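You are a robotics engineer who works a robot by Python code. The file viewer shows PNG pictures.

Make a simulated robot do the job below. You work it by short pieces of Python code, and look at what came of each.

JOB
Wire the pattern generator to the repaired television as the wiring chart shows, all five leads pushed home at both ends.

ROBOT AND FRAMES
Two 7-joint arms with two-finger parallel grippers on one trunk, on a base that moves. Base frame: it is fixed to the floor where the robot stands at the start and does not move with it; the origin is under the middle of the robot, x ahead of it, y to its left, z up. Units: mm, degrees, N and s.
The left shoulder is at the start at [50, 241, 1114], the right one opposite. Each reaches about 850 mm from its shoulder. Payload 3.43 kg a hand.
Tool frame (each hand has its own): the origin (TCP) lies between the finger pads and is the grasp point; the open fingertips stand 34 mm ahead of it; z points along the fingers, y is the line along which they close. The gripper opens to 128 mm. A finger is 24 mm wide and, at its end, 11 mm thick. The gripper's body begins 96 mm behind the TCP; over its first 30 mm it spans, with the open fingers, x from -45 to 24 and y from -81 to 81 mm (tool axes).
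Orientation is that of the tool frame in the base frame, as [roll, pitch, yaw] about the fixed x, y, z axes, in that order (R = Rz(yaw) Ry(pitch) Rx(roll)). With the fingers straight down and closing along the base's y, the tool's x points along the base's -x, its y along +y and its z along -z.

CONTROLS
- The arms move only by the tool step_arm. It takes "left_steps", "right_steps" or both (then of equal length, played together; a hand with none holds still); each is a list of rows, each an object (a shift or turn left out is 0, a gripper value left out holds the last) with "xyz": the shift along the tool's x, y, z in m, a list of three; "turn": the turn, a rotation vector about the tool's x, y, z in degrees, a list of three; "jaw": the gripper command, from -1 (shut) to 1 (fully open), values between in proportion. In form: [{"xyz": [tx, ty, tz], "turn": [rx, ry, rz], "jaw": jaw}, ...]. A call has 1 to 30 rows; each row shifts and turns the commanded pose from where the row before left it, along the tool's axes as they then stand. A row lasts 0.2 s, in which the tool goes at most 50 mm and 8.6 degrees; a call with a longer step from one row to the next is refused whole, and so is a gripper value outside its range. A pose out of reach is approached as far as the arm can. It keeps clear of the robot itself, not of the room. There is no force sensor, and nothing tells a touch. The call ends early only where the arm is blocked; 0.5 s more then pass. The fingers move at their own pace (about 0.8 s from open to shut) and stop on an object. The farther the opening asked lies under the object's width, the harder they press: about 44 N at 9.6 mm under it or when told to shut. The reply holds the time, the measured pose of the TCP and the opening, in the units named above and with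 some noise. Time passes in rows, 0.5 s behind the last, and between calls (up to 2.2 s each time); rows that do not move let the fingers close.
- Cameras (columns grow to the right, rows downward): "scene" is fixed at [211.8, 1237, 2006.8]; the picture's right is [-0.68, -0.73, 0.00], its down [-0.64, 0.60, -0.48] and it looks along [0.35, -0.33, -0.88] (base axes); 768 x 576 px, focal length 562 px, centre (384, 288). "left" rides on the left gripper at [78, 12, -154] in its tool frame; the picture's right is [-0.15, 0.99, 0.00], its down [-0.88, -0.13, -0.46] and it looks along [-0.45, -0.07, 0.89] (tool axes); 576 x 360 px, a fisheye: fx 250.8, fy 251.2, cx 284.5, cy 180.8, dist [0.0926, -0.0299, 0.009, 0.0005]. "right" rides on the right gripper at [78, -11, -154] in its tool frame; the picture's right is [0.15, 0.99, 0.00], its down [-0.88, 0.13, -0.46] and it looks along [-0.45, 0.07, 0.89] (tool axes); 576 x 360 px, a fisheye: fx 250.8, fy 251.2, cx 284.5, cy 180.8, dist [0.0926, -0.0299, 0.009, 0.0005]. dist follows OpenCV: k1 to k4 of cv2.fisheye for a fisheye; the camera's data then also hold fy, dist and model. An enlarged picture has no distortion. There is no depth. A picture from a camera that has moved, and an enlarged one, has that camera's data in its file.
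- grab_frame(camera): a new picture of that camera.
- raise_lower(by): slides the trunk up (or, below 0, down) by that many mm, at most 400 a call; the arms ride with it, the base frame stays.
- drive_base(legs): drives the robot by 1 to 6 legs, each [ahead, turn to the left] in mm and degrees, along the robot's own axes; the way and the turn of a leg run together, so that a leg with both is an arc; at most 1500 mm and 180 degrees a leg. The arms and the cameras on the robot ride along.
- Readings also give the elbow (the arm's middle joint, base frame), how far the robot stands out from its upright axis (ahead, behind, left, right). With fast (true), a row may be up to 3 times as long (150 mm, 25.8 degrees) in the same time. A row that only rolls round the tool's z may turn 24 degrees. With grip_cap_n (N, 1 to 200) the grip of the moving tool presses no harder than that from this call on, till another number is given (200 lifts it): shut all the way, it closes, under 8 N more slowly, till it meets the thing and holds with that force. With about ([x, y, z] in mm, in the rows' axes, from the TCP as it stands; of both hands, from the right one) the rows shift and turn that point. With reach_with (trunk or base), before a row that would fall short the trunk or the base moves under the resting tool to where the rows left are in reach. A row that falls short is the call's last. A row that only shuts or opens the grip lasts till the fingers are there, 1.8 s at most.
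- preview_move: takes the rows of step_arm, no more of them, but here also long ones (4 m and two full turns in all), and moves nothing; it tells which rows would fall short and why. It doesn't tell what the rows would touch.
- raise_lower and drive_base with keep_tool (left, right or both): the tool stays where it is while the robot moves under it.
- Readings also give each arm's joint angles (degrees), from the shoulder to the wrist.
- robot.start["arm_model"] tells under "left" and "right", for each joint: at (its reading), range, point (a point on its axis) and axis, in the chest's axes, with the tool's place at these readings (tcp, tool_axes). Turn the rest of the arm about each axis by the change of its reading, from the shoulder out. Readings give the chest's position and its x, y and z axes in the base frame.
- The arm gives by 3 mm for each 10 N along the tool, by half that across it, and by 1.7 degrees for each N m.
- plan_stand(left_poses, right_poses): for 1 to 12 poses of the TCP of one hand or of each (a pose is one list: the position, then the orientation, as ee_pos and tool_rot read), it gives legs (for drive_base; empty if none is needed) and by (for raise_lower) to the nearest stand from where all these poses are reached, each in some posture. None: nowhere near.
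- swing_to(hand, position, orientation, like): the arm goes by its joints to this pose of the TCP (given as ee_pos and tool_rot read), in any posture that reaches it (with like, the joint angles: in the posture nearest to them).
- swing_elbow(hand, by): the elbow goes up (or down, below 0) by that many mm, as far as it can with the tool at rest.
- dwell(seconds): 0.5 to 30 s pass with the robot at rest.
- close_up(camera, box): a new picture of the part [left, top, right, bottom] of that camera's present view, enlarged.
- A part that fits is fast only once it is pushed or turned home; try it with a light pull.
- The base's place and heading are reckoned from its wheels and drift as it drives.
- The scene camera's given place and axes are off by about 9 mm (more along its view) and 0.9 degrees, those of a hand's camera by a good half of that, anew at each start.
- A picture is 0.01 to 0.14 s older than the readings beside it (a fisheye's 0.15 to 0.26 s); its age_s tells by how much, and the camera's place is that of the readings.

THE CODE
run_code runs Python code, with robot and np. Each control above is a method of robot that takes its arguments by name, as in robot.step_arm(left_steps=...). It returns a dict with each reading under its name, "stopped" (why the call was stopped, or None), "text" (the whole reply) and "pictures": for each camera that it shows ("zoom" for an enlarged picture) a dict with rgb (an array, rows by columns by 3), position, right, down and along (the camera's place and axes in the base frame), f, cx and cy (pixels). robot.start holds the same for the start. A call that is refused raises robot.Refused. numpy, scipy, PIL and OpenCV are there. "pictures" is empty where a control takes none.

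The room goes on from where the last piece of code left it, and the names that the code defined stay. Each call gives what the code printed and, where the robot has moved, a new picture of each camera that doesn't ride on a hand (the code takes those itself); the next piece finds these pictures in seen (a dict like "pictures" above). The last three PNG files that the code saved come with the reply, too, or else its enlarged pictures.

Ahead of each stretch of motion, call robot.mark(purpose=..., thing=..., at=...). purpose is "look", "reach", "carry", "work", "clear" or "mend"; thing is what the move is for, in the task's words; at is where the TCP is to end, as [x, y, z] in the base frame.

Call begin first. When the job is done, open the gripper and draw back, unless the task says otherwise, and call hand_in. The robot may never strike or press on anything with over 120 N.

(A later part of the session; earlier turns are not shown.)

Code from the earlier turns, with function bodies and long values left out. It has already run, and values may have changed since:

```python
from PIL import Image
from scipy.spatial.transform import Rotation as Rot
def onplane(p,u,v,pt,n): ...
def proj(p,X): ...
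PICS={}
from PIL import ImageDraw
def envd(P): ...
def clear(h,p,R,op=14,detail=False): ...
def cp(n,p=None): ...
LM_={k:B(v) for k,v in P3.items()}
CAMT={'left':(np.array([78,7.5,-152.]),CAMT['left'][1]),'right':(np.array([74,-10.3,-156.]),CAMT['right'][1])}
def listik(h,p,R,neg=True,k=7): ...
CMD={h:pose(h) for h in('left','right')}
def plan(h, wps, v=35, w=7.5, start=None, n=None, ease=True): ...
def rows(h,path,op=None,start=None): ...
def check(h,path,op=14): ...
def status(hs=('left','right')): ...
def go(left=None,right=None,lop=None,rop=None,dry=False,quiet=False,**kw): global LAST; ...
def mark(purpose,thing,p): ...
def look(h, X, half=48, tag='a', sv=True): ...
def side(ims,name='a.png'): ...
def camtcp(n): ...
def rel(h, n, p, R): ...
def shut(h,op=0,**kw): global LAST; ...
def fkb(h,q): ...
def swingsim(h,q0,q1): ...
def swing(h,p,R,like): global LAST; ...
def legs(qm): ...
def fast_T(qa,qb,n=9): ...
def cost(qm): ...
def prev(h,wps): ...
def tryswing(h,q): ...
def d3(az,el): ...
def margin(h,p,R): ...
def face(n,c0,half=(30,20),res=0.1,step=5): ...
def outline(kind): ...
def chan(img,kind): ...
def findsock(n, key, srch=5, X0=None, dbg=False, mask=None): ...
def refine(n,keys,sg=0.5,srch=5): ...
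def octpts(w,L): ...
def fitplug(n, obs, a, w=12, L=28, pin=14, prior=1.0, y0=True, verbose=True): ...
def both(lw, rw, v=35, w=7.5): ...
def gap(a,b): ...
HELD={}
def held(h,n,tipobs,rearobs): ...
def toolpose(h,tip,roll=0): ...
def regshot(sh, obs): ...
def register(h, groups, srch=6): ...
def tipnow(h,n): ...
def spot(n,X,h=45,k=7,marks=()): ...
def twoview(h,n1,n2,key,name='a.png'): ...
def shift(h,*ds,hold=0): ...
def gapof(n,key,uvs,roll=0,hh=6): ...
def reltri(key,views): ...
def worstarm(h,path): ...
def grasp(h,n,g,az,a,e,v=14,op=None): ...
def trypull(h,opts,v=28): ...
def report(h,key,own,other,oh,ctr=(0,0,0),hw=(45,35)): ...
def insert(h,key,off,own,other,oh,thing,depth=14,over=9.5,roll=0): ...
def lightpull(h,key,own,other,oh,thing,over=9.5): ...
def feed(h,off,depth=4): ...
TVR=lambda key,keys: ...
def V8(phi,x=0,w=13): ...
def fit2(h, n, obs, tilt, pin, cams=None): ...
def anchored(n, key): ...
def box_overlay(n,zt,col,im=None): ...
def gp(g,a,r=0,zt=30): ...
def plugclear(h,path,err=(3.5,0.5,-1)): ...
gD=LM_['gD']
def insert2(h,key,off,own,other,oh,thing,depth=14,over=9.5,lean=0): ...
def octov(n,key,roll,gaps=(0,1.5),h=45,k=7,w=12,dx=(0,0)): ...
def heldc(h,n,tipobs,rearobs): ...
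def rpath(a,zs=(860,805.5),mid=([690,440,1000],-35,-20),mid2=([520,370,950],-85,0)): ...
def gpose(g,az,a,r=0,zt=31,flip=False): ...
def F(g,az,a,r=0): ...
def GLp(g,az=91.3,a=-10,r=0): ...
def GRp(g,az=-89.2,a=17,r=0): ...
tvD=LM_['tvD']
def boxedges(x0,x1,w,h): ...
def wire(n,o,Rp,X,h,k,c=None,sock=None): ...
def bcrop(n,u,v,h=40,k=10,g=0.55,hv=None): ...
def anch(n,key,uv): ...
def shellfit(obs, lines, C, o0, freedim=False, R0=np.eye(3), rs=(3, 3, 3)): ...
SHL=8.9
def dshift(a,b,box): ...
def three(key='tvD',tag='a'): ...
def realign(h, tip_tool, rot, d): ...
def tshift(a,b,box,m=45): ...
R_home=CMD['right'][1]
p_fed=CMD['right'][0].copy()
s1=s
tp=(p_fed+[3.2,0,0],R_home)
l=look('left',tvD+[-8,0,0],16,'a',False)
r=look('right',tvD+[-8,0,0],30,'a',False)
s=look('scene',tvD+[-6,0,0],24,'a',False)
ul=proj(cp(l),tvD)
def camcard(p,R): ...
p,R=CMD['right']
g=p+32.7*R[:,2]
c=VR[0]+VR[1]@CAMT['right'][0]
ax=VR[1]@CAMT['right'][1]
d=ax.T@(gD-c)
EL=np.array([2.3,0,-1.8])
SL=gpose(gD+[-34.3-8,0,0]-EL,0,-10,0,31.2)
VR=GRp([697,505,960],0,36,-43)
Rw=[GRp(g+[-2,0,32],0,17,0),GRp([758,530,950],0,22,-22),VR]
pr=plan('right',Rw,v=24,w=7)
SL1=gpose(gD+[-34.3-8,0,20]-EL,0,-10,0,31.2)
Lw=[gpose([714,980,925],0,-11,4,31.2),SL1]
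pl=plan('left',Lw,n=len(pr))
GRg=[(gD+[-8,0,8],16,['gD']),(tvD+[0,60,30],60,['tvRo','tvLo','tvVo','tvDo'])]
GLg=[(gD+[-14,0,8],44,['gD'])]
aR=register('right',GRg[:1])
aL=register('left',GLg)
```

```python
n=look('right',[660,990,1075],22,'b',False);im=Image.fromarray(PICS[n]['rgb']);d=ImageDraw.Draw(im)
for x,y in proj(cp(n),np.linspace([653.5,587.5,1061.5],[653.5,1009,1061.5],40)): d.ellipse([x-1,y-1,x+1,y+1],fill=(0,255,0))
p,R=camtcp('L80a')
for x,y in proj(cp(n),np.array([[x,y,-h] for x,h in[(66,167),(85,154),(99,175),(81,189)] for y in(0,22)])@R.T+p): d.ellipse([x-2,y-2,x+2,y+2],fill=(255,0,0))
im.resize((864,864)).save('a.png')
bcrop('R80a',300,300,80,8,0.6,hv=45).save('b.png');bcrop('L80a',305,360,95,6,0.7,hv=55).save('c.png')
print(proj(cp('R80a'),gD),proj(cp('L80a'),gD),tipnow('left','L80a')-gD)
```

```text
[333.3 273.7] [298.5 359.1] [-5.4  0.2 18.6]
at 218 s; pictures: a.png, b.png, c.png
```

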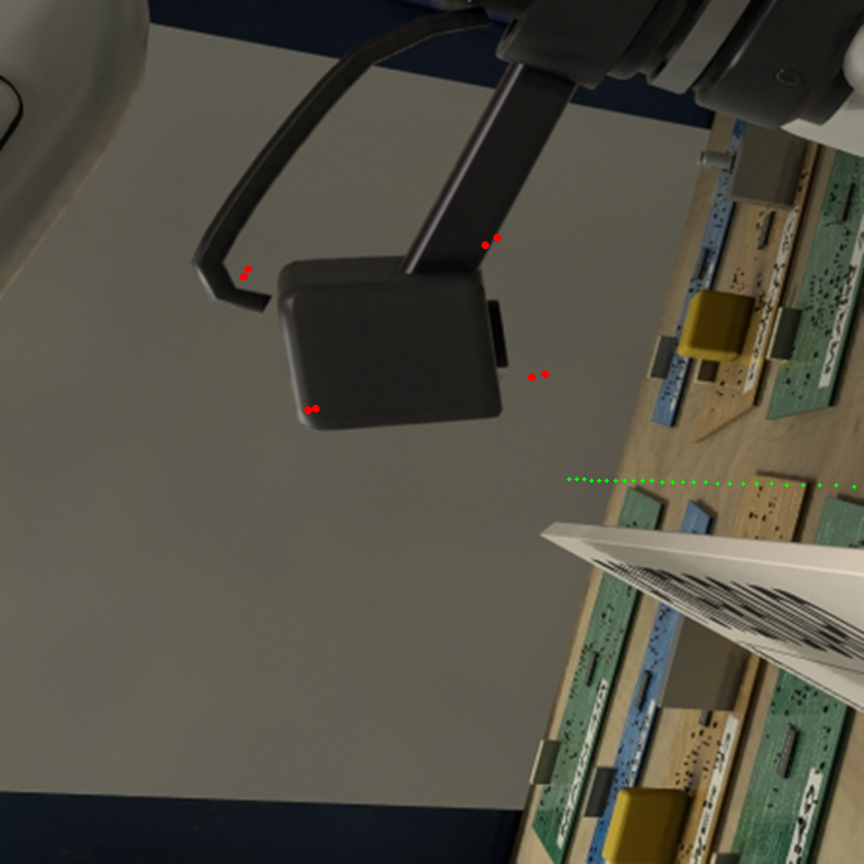

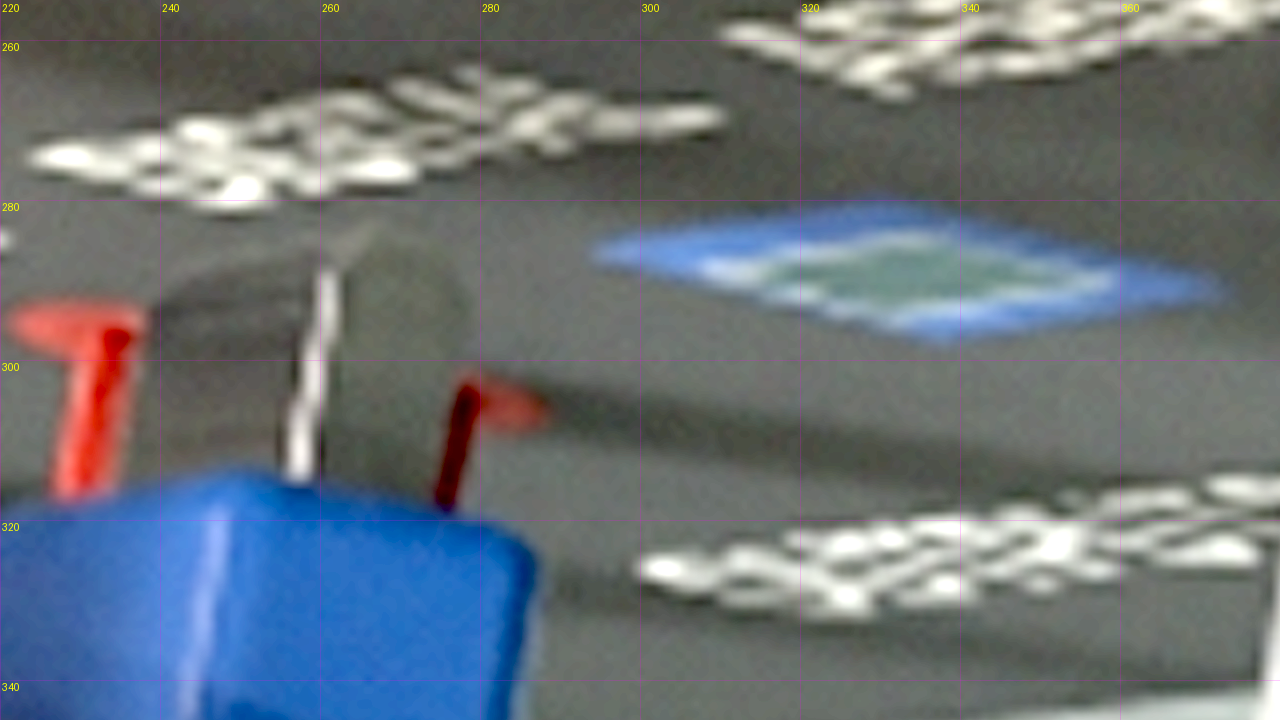

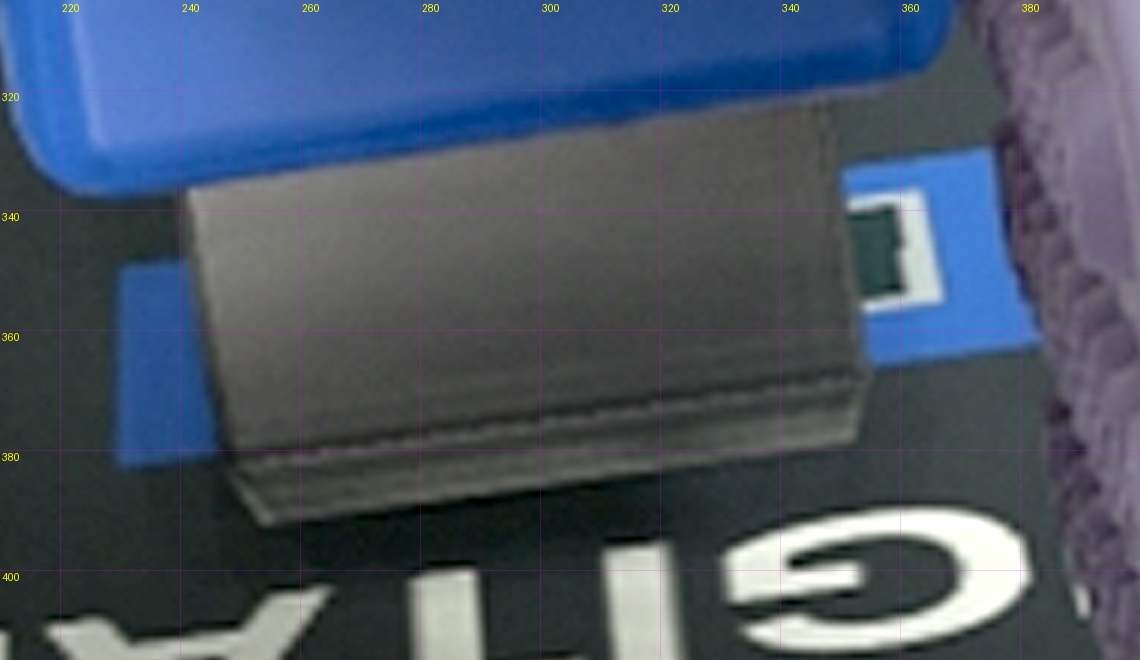

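```python
# sizes of the socket's marking and frame from the earlier clear views
def onface(c,key,u,v,raise_=0): return np.round((onplane(c,u,v,LM_[key]-[raise_,0,0],[1,0,0])-LM_[key])[1:],2)
c=anch('L74a','tvD',(314.6,321.5));print([onface(c,'tvD',*x) for x in[(250,333.5),(316,337.5),(378,309.5),(314,305.5)]],[onface(c,'tvD',*x,0.33) for x in[(272,326.5),(321,331),(357,313.5),(306,311)]])
MK=(11.05,6.15);FR=(8.5,3.5)
def anchc(n,key,pts):
    c=dict(cp(n));D=[np.array([u,v])-proj(c,LM_[key]+([0,sy*MK[0],sz*MK[1]] if k=='m' else [-0.33,sy*FR[0],sz*FR[1]])) for k,sy,sz,u,v in pts];d=np.mean(D,0)
    print(n,'anchor',np.round(d,1),np.round(D-d,1).tolist());c['cx']+=d[0];c['cy']+=d[1];return c
C={'L80a':anchc('L80a','gD',[('m',-1,-1,230,349),('m',-1,1,229.3,382.7),('f',1,-1,363.5,336.3),('f',1,1,367.3,355)]),
   'R80a':anchc('R80a','gD',[('m',1,1,293,286.7),('m',-1,1,329.5,279.3),('m',-1,-1,374,291),('m',1,-1,337.5,298.3)])}
obs=[('R80a','c',-1,1,261.3,288),('R80a','c',-1,-1,279.3,292.5),('R80a','c',1,1,239.5,293),('R80a','t',-1,1,267,283),
('L80a','c',-1,1,247.5,382.5),('L80a','c',1,1,355.3,367),('L80a','t',-1,1,254.3,392.5),('L80a','t',1,1,352.3,378.3)]
lines=[('R80a',-1,1,257.3,314.5),('R80a',-1,-1,274,318),('R80a',1,1,235,315),('L80a',-1,1,241,336.5),('L80a',1,1,349.3,322)]
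t,Rp,dim=shellfit(obs,lines,C,gD+[-6,0,19])
with np.printoptions(precision=2): print('tip-socket',t-gD)
o=t-SHL*Rp[:,0];X=gD+[-20,0,15]
side([wire('L80a',o,Rp,X,160,2,C['L80a'],'gD'),wire('R80a',o,Rp,X,106,3,C['R80a'],'gD')],'a.png')
```

```text
L74a anchor shift [0.3 0.2]
[array([-11.3,   6. ]), array([11.6,  6.1]), array([10.9, -6. ]), array([-11.9,  -6.4])] [array([-8.3,  3.4]), array([9.8, 4.1]), array([ 8.5, -3.5]), array([-9.1, -3.4])]
L80a anchor [ 7.9 -3.7] [[0.6, -0.1], [1.0, -0.6], [-0.9, 0.5], [-0.6, 0.2]]
R80a anchor [ 0.2 15.2] [[1.2, 0.4], [-0.0, -0.7], [-1.4, -0.6], [0.2, 0.8]]
rot [-1.24 -0.39  0.08] dim [13.9   4.5   1.88 12.76  2.1 ] sd [0.08 0.07 0.14 0.84 1.39 0.54] 
res [ 0.2  0.9  0.1  0.6 -0.1  0.2 -0.3  0.3  0.2  0.7  0.5  0.7 -0.2 -0.2  0.2 -0.1 -0.5  0.8  0.3  0.9 -0. ]
tip-socket [-4.17 -0.52 18.62]
at 218 s; pictures: a.png
```

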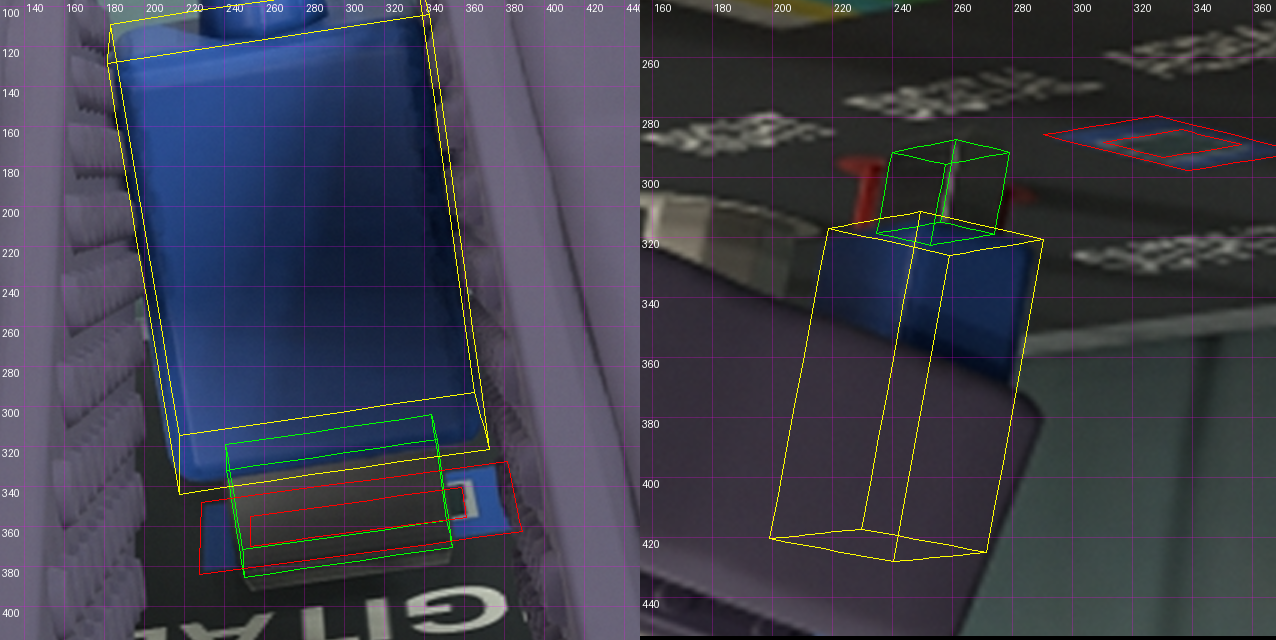

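```python
tg=realign('left',HELD['left'][0],[0.5,0.2,0],[1.0,0.5,-18.6])
mark('carry','blue lead, left plug to the generator DIGITAL socket',tg[0])
go(left=plan('left',[tg],n=4)+[tg]*3)
def two():
    l=look('left',gD+[-14,0,0],40,'a',False);r=look('right',gD+[-8,0,0],16,'a',False);print(l,r);return l,r
l,r=two();u,v=proj(cp(r),gD).astype(int);bcrop(r,u-5,v+28,70,9,0.6,hv=40).save('a.png');u,v=proj(cp(l),gD).astype(int);bcrop(l,u+5,v-25,100,6,0.7,hv=65).save('b.png')
n=look('right',[660,990,1065],22,'b',False);Image.fromarray(PICS[n]['rgb']).save('c.png')
```

```text
{"left joints allow a turn about the tool's z of": [170.0, -160.0]}
left at [725.1 977.5 886.5] cmd err [ 2.5  0.2 -1.5] [0.3 0.  0. ] open 18.8 q [  87.   56. -102.   62.   96.  -87.    7.] elbow [ 475.  985. 1187.] arm 32
t 219.2 chest [ 225.3  504.8 1199.9]
L81a R81a
at 219 s; pictures: scene, a.png, b.png, c.png
```

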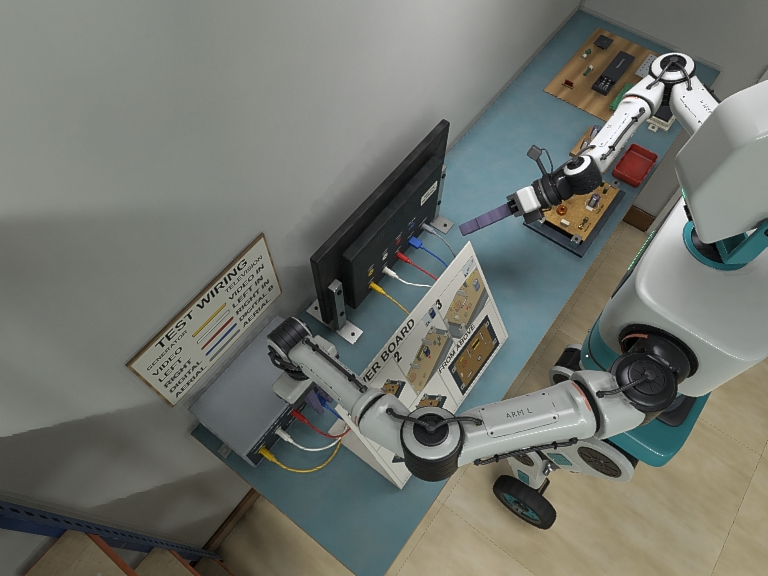

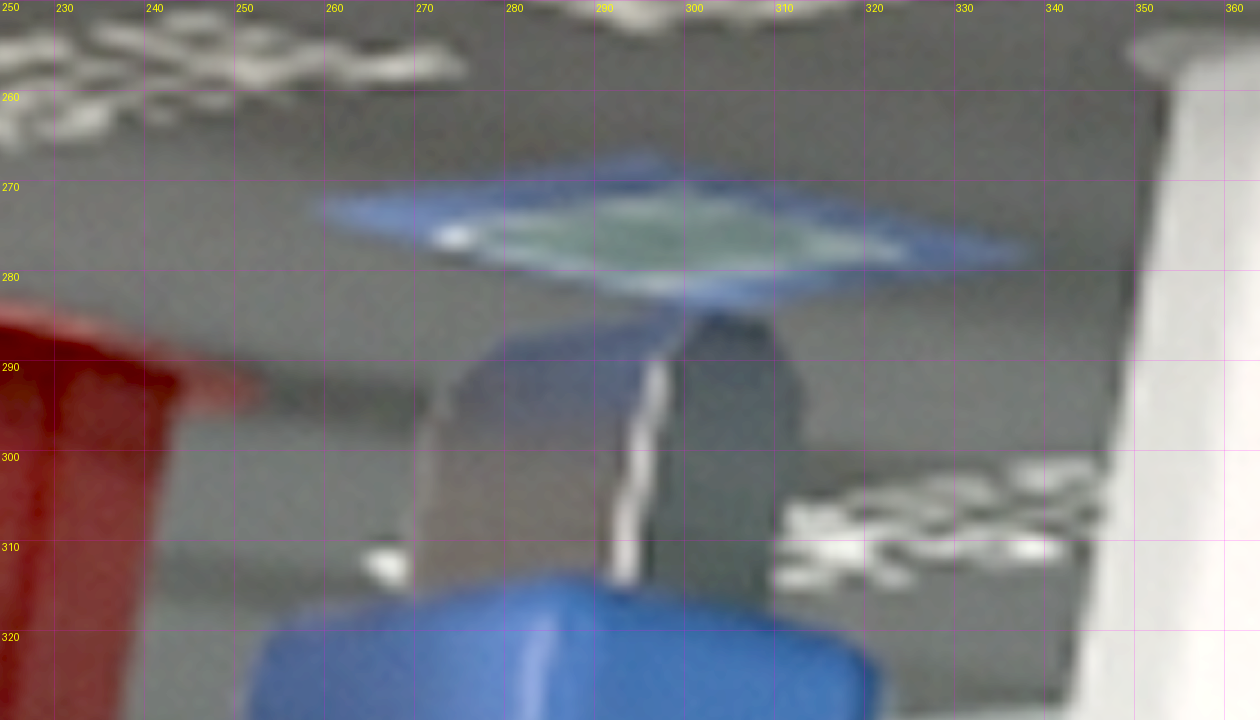

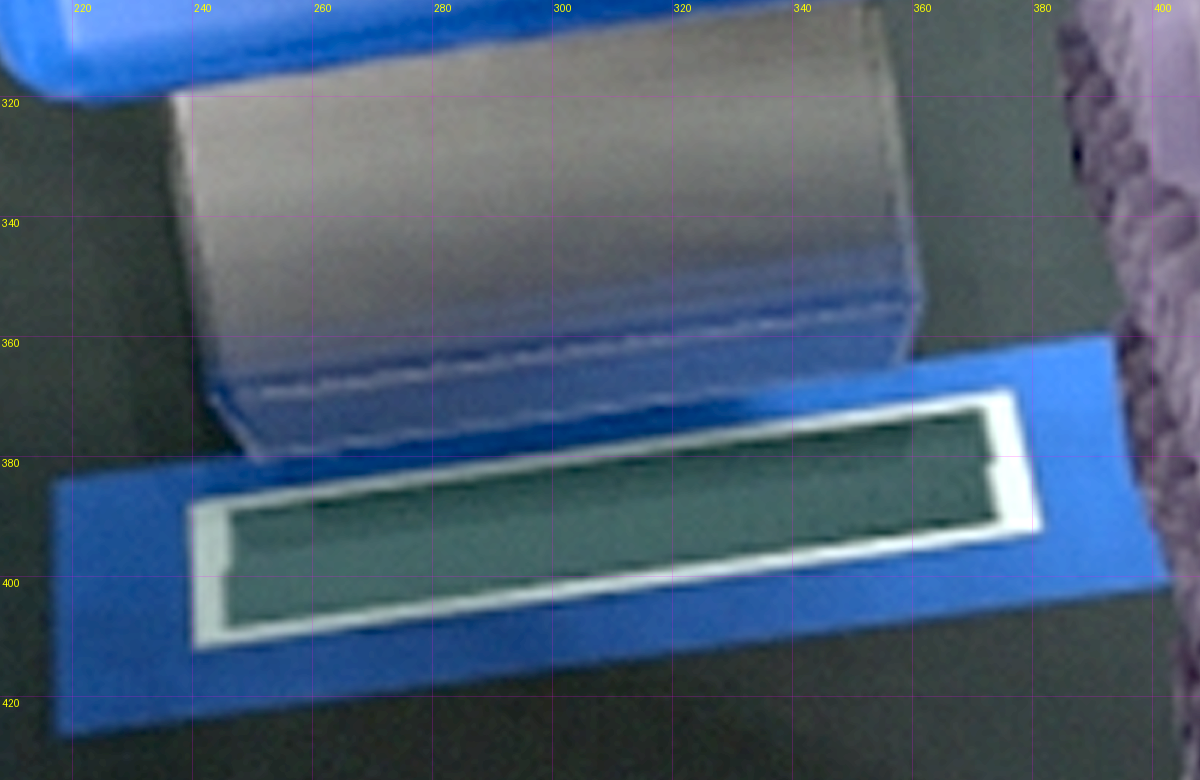

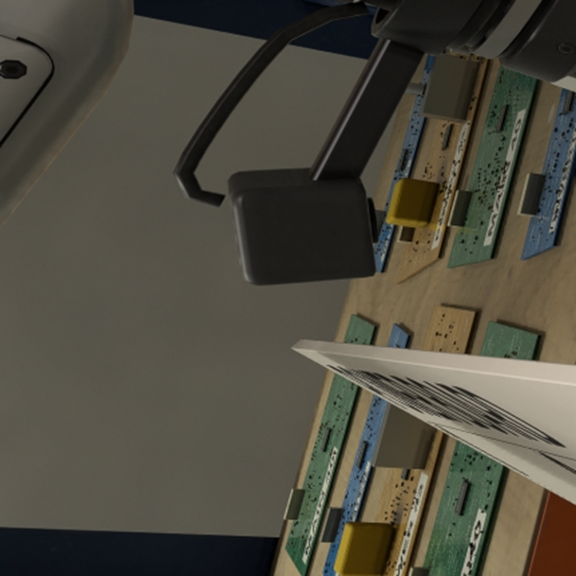

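```python
C={'L81a':anchc('L81a','gD',[('m',-1,-1,217,384),('m',-1,1,217.3,427),('f',-1,-1,239,388),('f',-1,1,240.3,412.3),('f',1,-1,377,368.5),('f',1,1,382,392.3)]),
   'R81a':anchc('R81a','gD',[('m',1,1,257.5,273.2),('m',-1,1,295.5,266.3),('m',-1,-1,339,278),('m',1,-1,302.5,285)])}
obs=[('R81a','c',-1,1,297,290),('R81a','c',-1,-1,313.5,293.5),('R81a','c',1,1,272.5,295),('R81a','t',-1,1,302,284.3),('R81a','t',-1,-1,309.5,286),('R81a','t',1,1,279.5,288),
('L81a','c',-1,1,242,369.5),('L81a','c',1,1,362.3,352.7),('L81a','t',-1,1,250.3,381),('L81a','t',1,1,358.5,365)]
lines=[('R81a',-1,1,293.3,314.5),('R81a',-1,-1,309.3,318),('R81a',1,1,269,315.5),('L81a',-1,1,236,319.5),('L81a',1,1,355,304)]
t,Rp,dim=shellfit(obs,lines,C,gD+[-3,0,0])
with np.printoptions(precision=2): print('tip-socket',t-gD)
c=C['L81a'];cc=dict(cp('L81a'));p,R=camtcp('L81a');print('TCP-tip',p-t, 'tip in tool (approx)',R.T@(t-p))
```

```text
L81a anchor [ 6.2 -2.2] [[-0.6, -0.1], [-0.2, -0.3], [1.0, 0.3], [1.7, 0.2], [-0.9, 0.0], [-1.1, -0.1]]
R81a anchor [-0.8 12.8] [[0.6, 0.2], [0.9, -0.5], [-1.6, -0.4], [0.1, 0.7]]
rot [ 0.25 -1.31  0.29] dim [13.9   4.5   1.88 12.76  2.1 ] sd [0.07 0.07 0.12 0.77 1.27 0.48] 
res [-0.1  0.   0.2  0.3  0.3 -1.1 -0.5  0.1 -0.2  0.2 -0.2 -0.   1.5  0.3 -0.4  0.4  0.3 -1.  -0.  -0.1 -0.4  0.5  0.3  0.8  0.2]
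tip-socket [-3.37 -0.22  0.66]
TCP-tip [-30.1   0.   31.8] tip in tool (approx) [-35.2  -0.5  26. ]
at 219 s; pictures: none, as the robot has not moved
```

```python
p1,R1=realign('left',HELD['left'][0],[0,0.4,-0.2],[1.4,0.25,-0.55])
mark('work','blue lead, plug into the generator DIGITAL socket',p1+[10.9,0,0])
go(left=[(p1,R1)]+[(p1+[s_,0,0],R1) for s_ in(1.5,3,4.5,6,6,6)])
l,r=two();u,v=proj(cp(r),gD).astype(int);u2,v2=proj(cp(l),gD).astype(int)
side([bcrop(r,u-5,v+30,70,5,0.6,hv=55),bcrop(l,u2+5,v2-25,110,4,0.7,hv=69)],'a.png');r0=r;print(u,v)
```

```text
{"left joints allow a turn about the tool's z of": [170.0, -170.0]}
left at [731.3 977.3 886. ] cmd err [ 1.  -0.4 -1.6] [ 0.1  0.3 -0.1] open 18.8 q [  87.   54. -102.   58.   96.  -88.    5.] elbow [ 482.  980. 1184.] arm 32
t 220.7 chest [ 224.9  504.8 1199.9]
L82a R82a
300 262
at 221 s; pictures: scene, a.png
```

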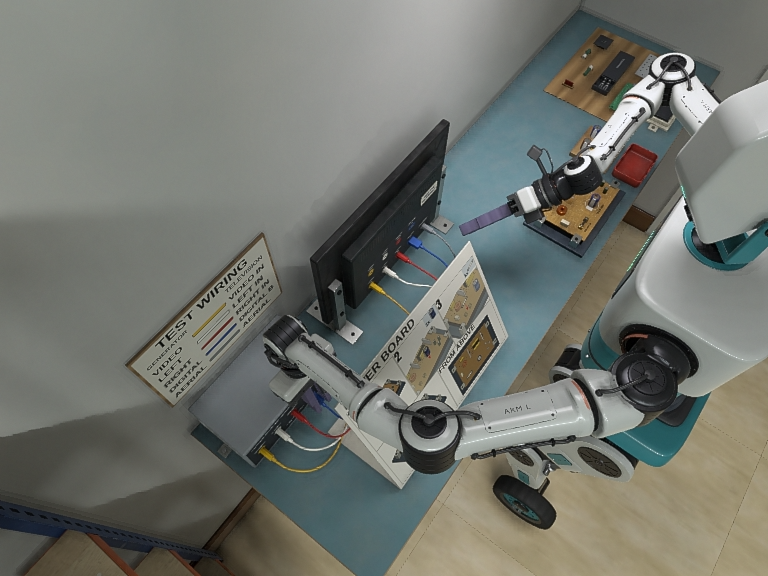

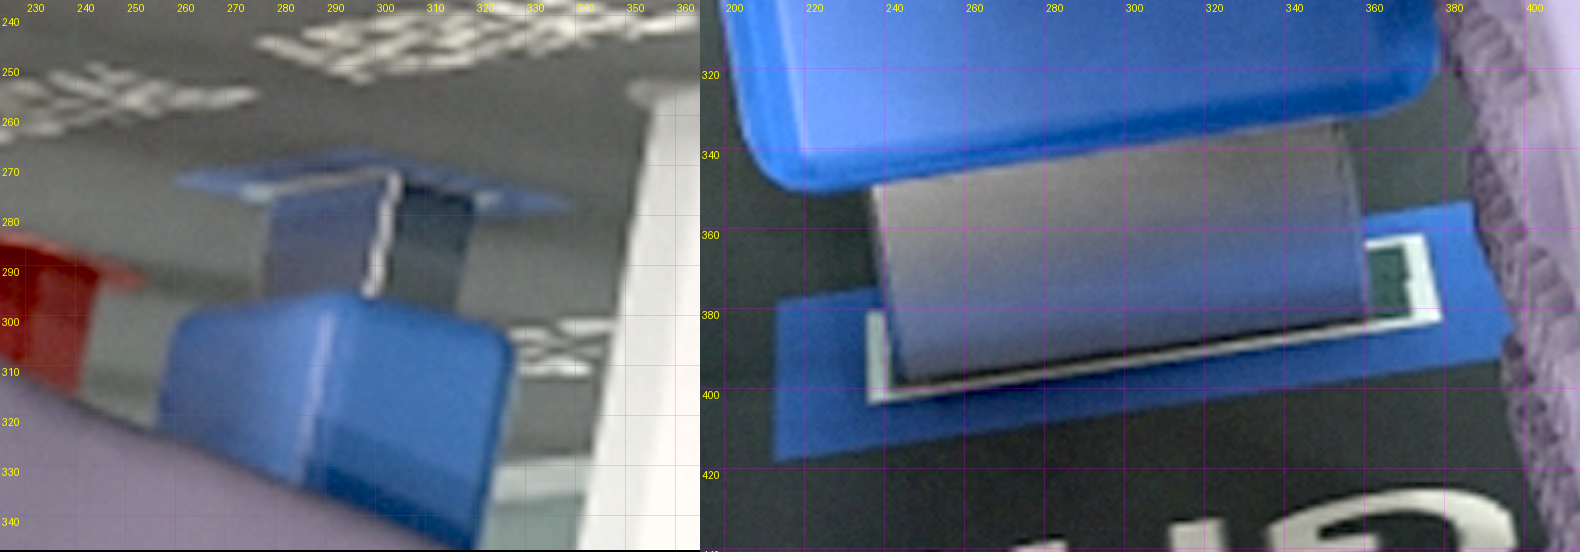

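```python
p_fed=CMD['left'][0]+[0,0.5,0];R_home=CMD['left'][1]
def leanrow(s_,lean):
    S=Rot.from_rotvec([0,-np.radians(lean),0]).as_matrix()@R_home;g=p_fed+31*R_home[:,2];return (g+[s_,0,0]-31*S[:,2],S)
path=[leanrow(2,0.3),leanrow(4,0.6),leanrow(6,1.0)];assert path[-1][1][0,2]>R_home[0,2]
go(left=path+[path[-1]]*2)
l,r=two();dp,q=tshift(r0,r,(262,298,322,322));ds,q2=tshift(r0,r,(345,245,385,275),12);adv=-(dp-ds)[1]/3.8;print('advance',adv,dp,q,ds,q2)
if adv>2.2:
    path=[leanrow(9,1.5),leanrow(12,2),leanrow(14.7,2.5)]
    go(left=path+[path[-1]]*2)
    l,r=two();dp,q=tshift(r0,r,(262,298,322,322));ds,q2=tshift(r0,r,(345,245,385,275),12);print('advance',-(dp-ds)[1]/3.8,dp,q,ds,q2)
u,v=proj(cp(r),gD).astype(int);u2,v2=proj(cp(l),gD).astype(int)
side([bcrop(r,u-5,v+30,70,5,0.6,hv=55),bcrop(l,u2+5,v2-25,110,4,0.7,hv=69)],'a.png')
side([Image.fromarray(PICS[k]['rgb']) for k in(l,r)],'b.png')
```

```text
{"left joints allow a turn about the tool's z of": [170.0, -170.0]}
left at [734.9 978.7 886. ] cmd err [-0.9  0.5 -1.7] [ 0.3  1.  -0.3] open 18.8 q [  86.   53. -102.   58.   96.  -88.    4.] elbow [ 484.  979. 1182.] arm 32
t 221.8 chest [ 224.8  505.9 1199.6]
L83a R83a
advance 2.456140350877192 [ -5.3 -12.7] 0.99 [-6.7 -3.3] 1.0
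{"left joints allow a turn about the tool's z of": [170.0, -170.0]}
left at [737.2 978.5 885.1] cmd err [-6.5  0.3 -2.7] [ 0.3  1.9 -0.3] open 18.8 q [  86.   53. -101.   56.   96.  -87.    4.] elbow [ 484.  980. 1182.] arm 32
t 222.9 chest [ 224.3  505.9 1199.9]
L84a R84a
advance 5.614035087719298 [ -1.7 -25.3] 0.92 [-5.3 -4. ] 1.0
at 223 s; pictures: scene, a.png, b.png
```

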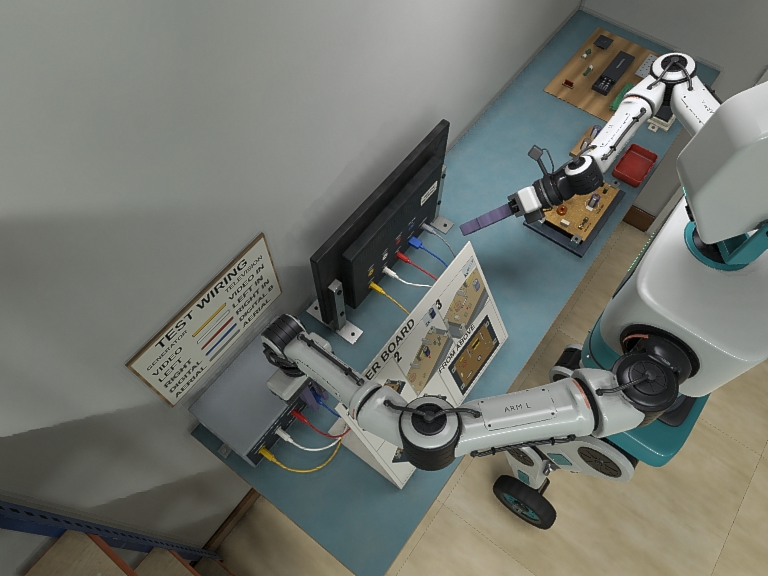

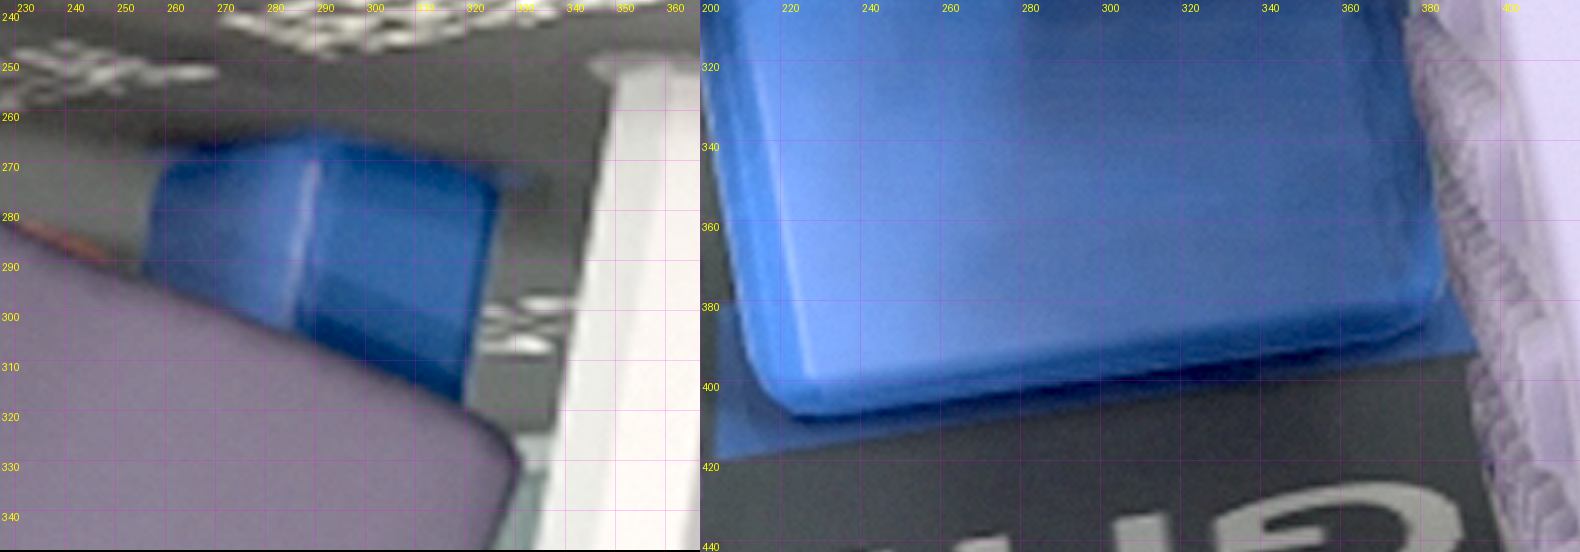

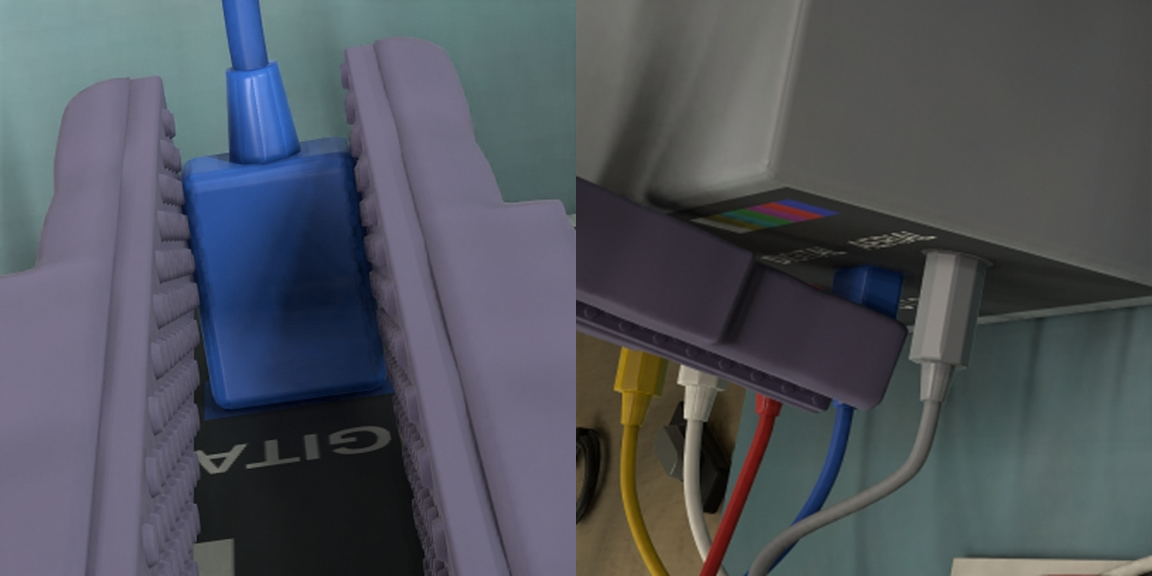

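```python
l1,r1=l,r;tp=(p_fed+[3.3,0,0],R_home)
mark('work','blue lead, generator plug, light pull',tp[0])
go(left=plan('left',[tp],n=3)+[tp]*2)
l,r=two()
print('right view: plug',tshift(r1,r,(258,272,326,295),12),'fixed',tshift(r1,r,(345,245,385,275),12))
print('own view: plug',tshift(l1,l,(215,370,370,405),20),'fixed',tshift(l1,l,(220,425,380,470),20))
ds,_=tshift('R81a',r,(345,245,385,275),15);cR=dict(cp(r));d=proj(C['R81a'],gD)+ds-proj(cR,gD);cR['cx']+=d[0];cR['cy']+=d[1]
im=wire(r,gD,np.eye(3),gD+[-8,0,0],64,5,cR,'gD')
side([im,bcrop(r,*(proj(cR,gD+[-8,0,0]).astype(int)),64,5,0.6)],'a.png')
```

```text
{"left joints allow a turn about the tool's z of": [170.0, -170.0]}
left at [737.3 978.4 885.2] cmd err [ 3.7  0.2 -2.4] [ 0.2 -0.6 -0.1] open 18.8 q [  86.   53. -101.   57.   96.  -87.    4.] elbow [ 486.  979. 1184.] arm 33
t 224.0 chest [ 225.7  506.7 1200. ]
L85a R85a
right view: plug (array([ 3.3, -3.7]), 0.99) fixed (array([ 3.3, -3.3]), 1.0)
own view: plug (array([14.7, 14.7]), 1.0) fixed (array([14.7, 14. ]), 1.0)
at 224 s; pictures: scene, a.png
```

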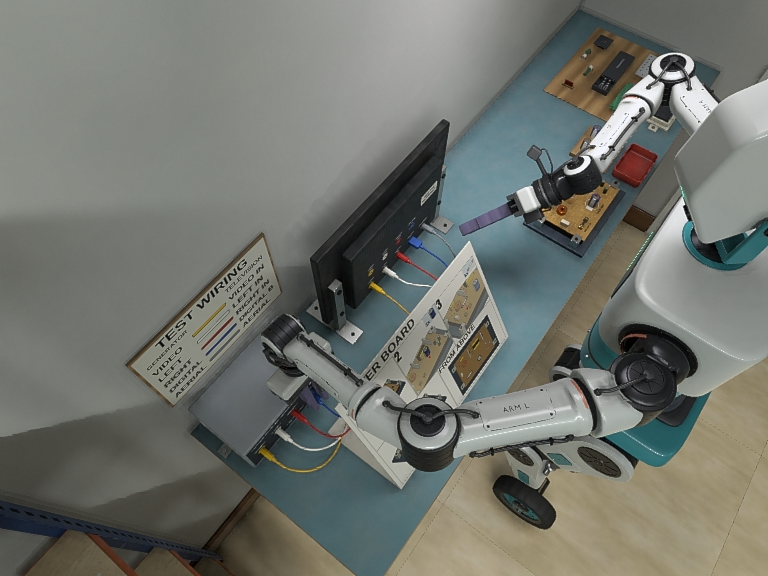

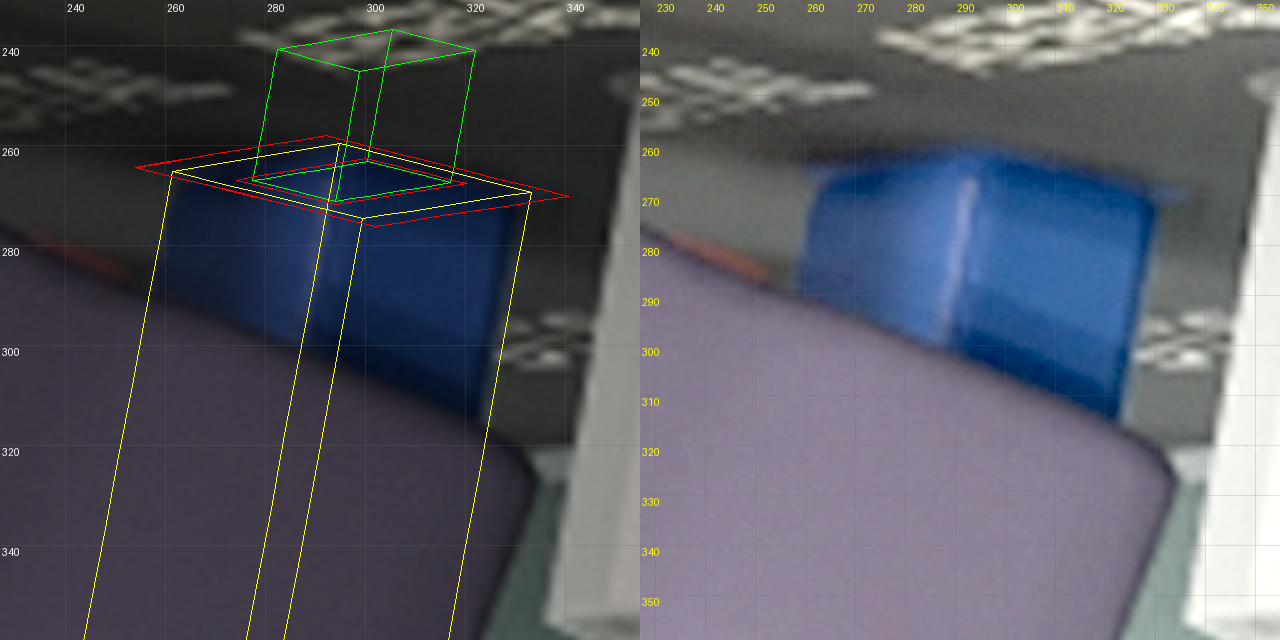

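```python
p,R=CMD['left'];g=p+31*R[:,2]
Lw=[(p+[-3,0,40],R),gpose([722,992,965],0,-9,6),gpose([690,1090,1060],0,-2,25)]
pl=plan('left',Lw,v=28,w=6)
p,R=CMD['right'];Rw=[(p-95*R[:,2],R)];pr=plan('right',Rw,n=len(pl))
print(len(pl),[camcard(p_+EL,R_) for p_,R_ in pl],[clear('left',p_+EL,R_,28 if i<4 else 80)[0] for i,(p_,R_) in enumerate(pl)],check('right',pr,80),worstarm('left',pl))
rl=rows('left',pl);rr=rows('right',pr);rl[4]['jaw']=0.25;rr[2]['jaw']=0.25
t=robot.preview_move(left_steps=rl,right_steps=rr)['text'];print(t,[np.round(x[0][2]) for x in pl])
if t.startswith('every') and check('right',pr,80)[0][0]>15:
    mark('clear','blue lead, generator plug',pl[-1][0]);shut('left',28)
    LAST=robot.step_arm(left_steps=rl+[{}]*2,right_steps=rr+[{}]*2);CMD['left']=pl[-1];CMD['right']=pr[-1];print(LAST['stopped']);status()
    a=look('scene',[745,1025,854],52,'a',False);b=look('scene',[785,610,894],52,'b',False)
    side([Image.fromarray(PICS[k]['rgb']) for k in(a,b)],'a.png')
    c=look('left',[745,1025,854],110,'a',False);d=look('right',[785,610,894],85,'a',False)
    side([Image.fromarray(PICS[k]['rgb']).resize((864,864)) for k in(c,d)],'b.png');print(a,b,c,d)
```

```text
11 [22.9, 30.6, 48.2, 69.6, 91.0, 111.2, 135.3, 162.3, 189.4, 211.2, 225.6] [(10.0, 'finger', 'gen'), (15.2, 'finger', 'gen'), (21.1, 'finger', 'gen'), (29.9, 'finger', 'gen'), (45.8, 'finger', 'gen'), (61.1, 'finger', 'card'), (51.6, 'finger', 'card'), (43.0, 'finger', 'card'), (37.2, 'finger', 'card'), (39.0, 'finger', 'card'), (46.0, 'finger', 'card')] ((68.2, 'finger', 'card', 0), np.float64(121.6)) [(-17, 76), (19, 87), (64, 108), (78, 131), (130, 155), (-99, -99)]
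left hand would fall short: row 10, 11 (row 10: joint 6 at its end (1 is at the shoulder); short by 13.0 mm and 2.0 degrees; no clear posture reaches the last pose from here; it does with the base 200.0 mm ahead and 0.0 to the left; it does with the tool turned by [30.0, 5.0, -1.0] degrees about the base axes; with reach_with the robot looks for a place from which the rows are in reach)
right hand would fall short: row 10 (row 10: joint 4 at its end (1 is at the shoulder); short by 10.0 mm and 0.0 degrees; the last pose is in reach with the trunk moved by -100.0 mm; with reach_with the robot looks for a place from which the rows are in reach) [np.float64(901.0), np.float64(922.0), np.float64(947.0), np.float64(973.0), np.float64(996.0), np.float64(1016.0), np.float64(1033.0), np.float64(1050.0), np.float64(1067.0), np.float64(1079.0), np.float64(1088.0)]
at 224 s; pictures: scene
```

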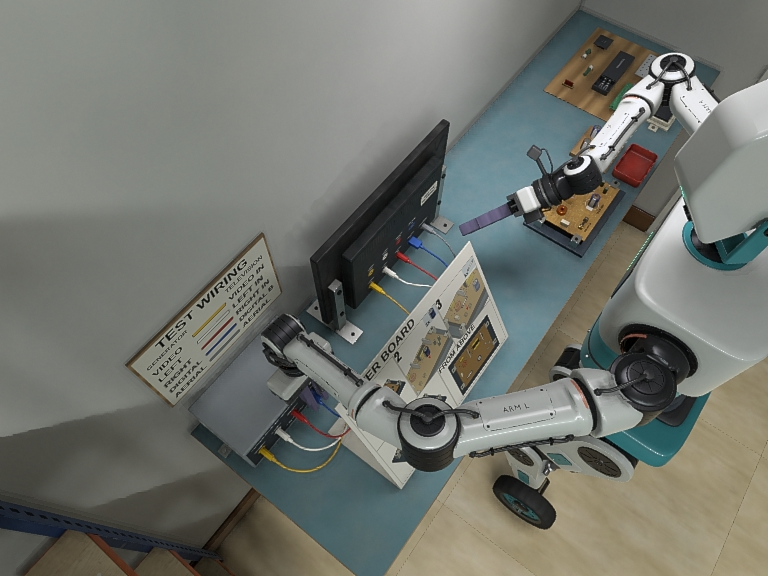

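```python
p,R=CMD['left']
Lw=[(p+[-3,0,40],R),gpose([722,992,965],0,-9,6),gpose([700,1100,1040],0,12,12)]
pl=plan('left',Lw,v=28,w=6)
p,R=CMD['right'];Rw=[(p+[-15,-85,25],R)];pr=plan('right',Rw,n=len(pl))
cl=[clear('left',p_+EL,R_,28 if i<5 else 80)[0] for i,(p_,R_) in enumerate(pl)]
print(len(pl),[camcard(p_+EL,R_) for p_,R_ in pl],cl,check('right',pr,80),worstarm('left',pl))
rl=rows('left',pl);rr=rows('right',pr);rl[5]['jaw']=0.25;rr[2]['jaw']=0.25
t=robot.preview_move(left_steps=rl,right_steps=rr)['text'];print(t)
if t.startswith('every') and check('right',pr,80)[0][0]>15 and min(c_[0] for c_ in cl)>8:
    mark('clear','blue lead, generator plug',pl[-1][0]);shut('left',28)
    Z=[{'xyz':[0.,0.,0.]}]*2
    LAST=robot.step_arm(left_steps=rl+Z,right_steps=rr+Z);CMD['left']=pl[-1];CMD['right']=pr[-1];print(LAST['stopped']);status()
    a=look('scene',[745,1025,854],52,'a',False);b=look('scene',[785,610,894],52,'b',False)
    side([Image.fromarray(PICS[k]['rgb']) for k in(a,b)],'a.png')
    c=look('left',[745,1025,854],110,'a',False);d=look('right',[785,610,894],85,'a',False)
    side([Image.fromarray(PICS[k]['rgb']).resize((864,864)) for k in(c,d)],'b.png');print(a,b,c,d)
```

```text
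11 [22.8, 29.9, 46.6, 67.4, 87.9, 100.9, 117.5, 137.9, 159.1, 176.6, 188.6] [(9.9, 'finger', 'gen'), (15.0, 'finger', 'gen'), (20.7, 'finger', 'gen'), (28.2, 'finger', 'gen'), (45.2, 'finger', 'gen'), (58.4, 'finger', 'gen'), (52.0, 'finger', 'card'), (44.2, 'finger', 'card'), (42.4, 'finger', 'card'), (48.1, 'finger', 'card'), (54.3, 'finger', 'card')] ((70.5, 'finger', 'card', 0), np.float64(120.3)) [(-17, 76), (18, 87), (65, 107), (64, 145), (84, 190), (105, 221)]
every row is in reach
left at [737.3 978.  887.3] cmd err [ 3.7 -0.2 -0.3] [-0.1 -0.1 -0.2] open 28.0 q [  86.   53. -101.   56.   96.  -88.    4.] elbow [ 489.  980. 1185.] arm 35
t 224.8 chest [ 225.2  506.4 1200.1]
None
left at [ 696.9 1105.3 1068.3] cmd err [ 3.4 -1.  -1.4] [ 0.3 -0.1 -0.3] open 80.0 q [106.  76. -92.  56. 100. -96. -15.] elbow [ 378. 1040. 1225.] arm 202
right at [ 661.9  401.2 1004. ] cmd err [-0.9 -0.7 -0.3] [-0.1 -0.  -0.1] open 80.0 q [  91.   63. -105.  137.   39.  -39.  -68.] elbow [ 422.   -9. 1197.] arm 219
t 227.5 chest [ 224.3  506.8 1199.2]
S86a S86b L86a R86a
at 228 s; pictures: scene, a.png, b.png
```

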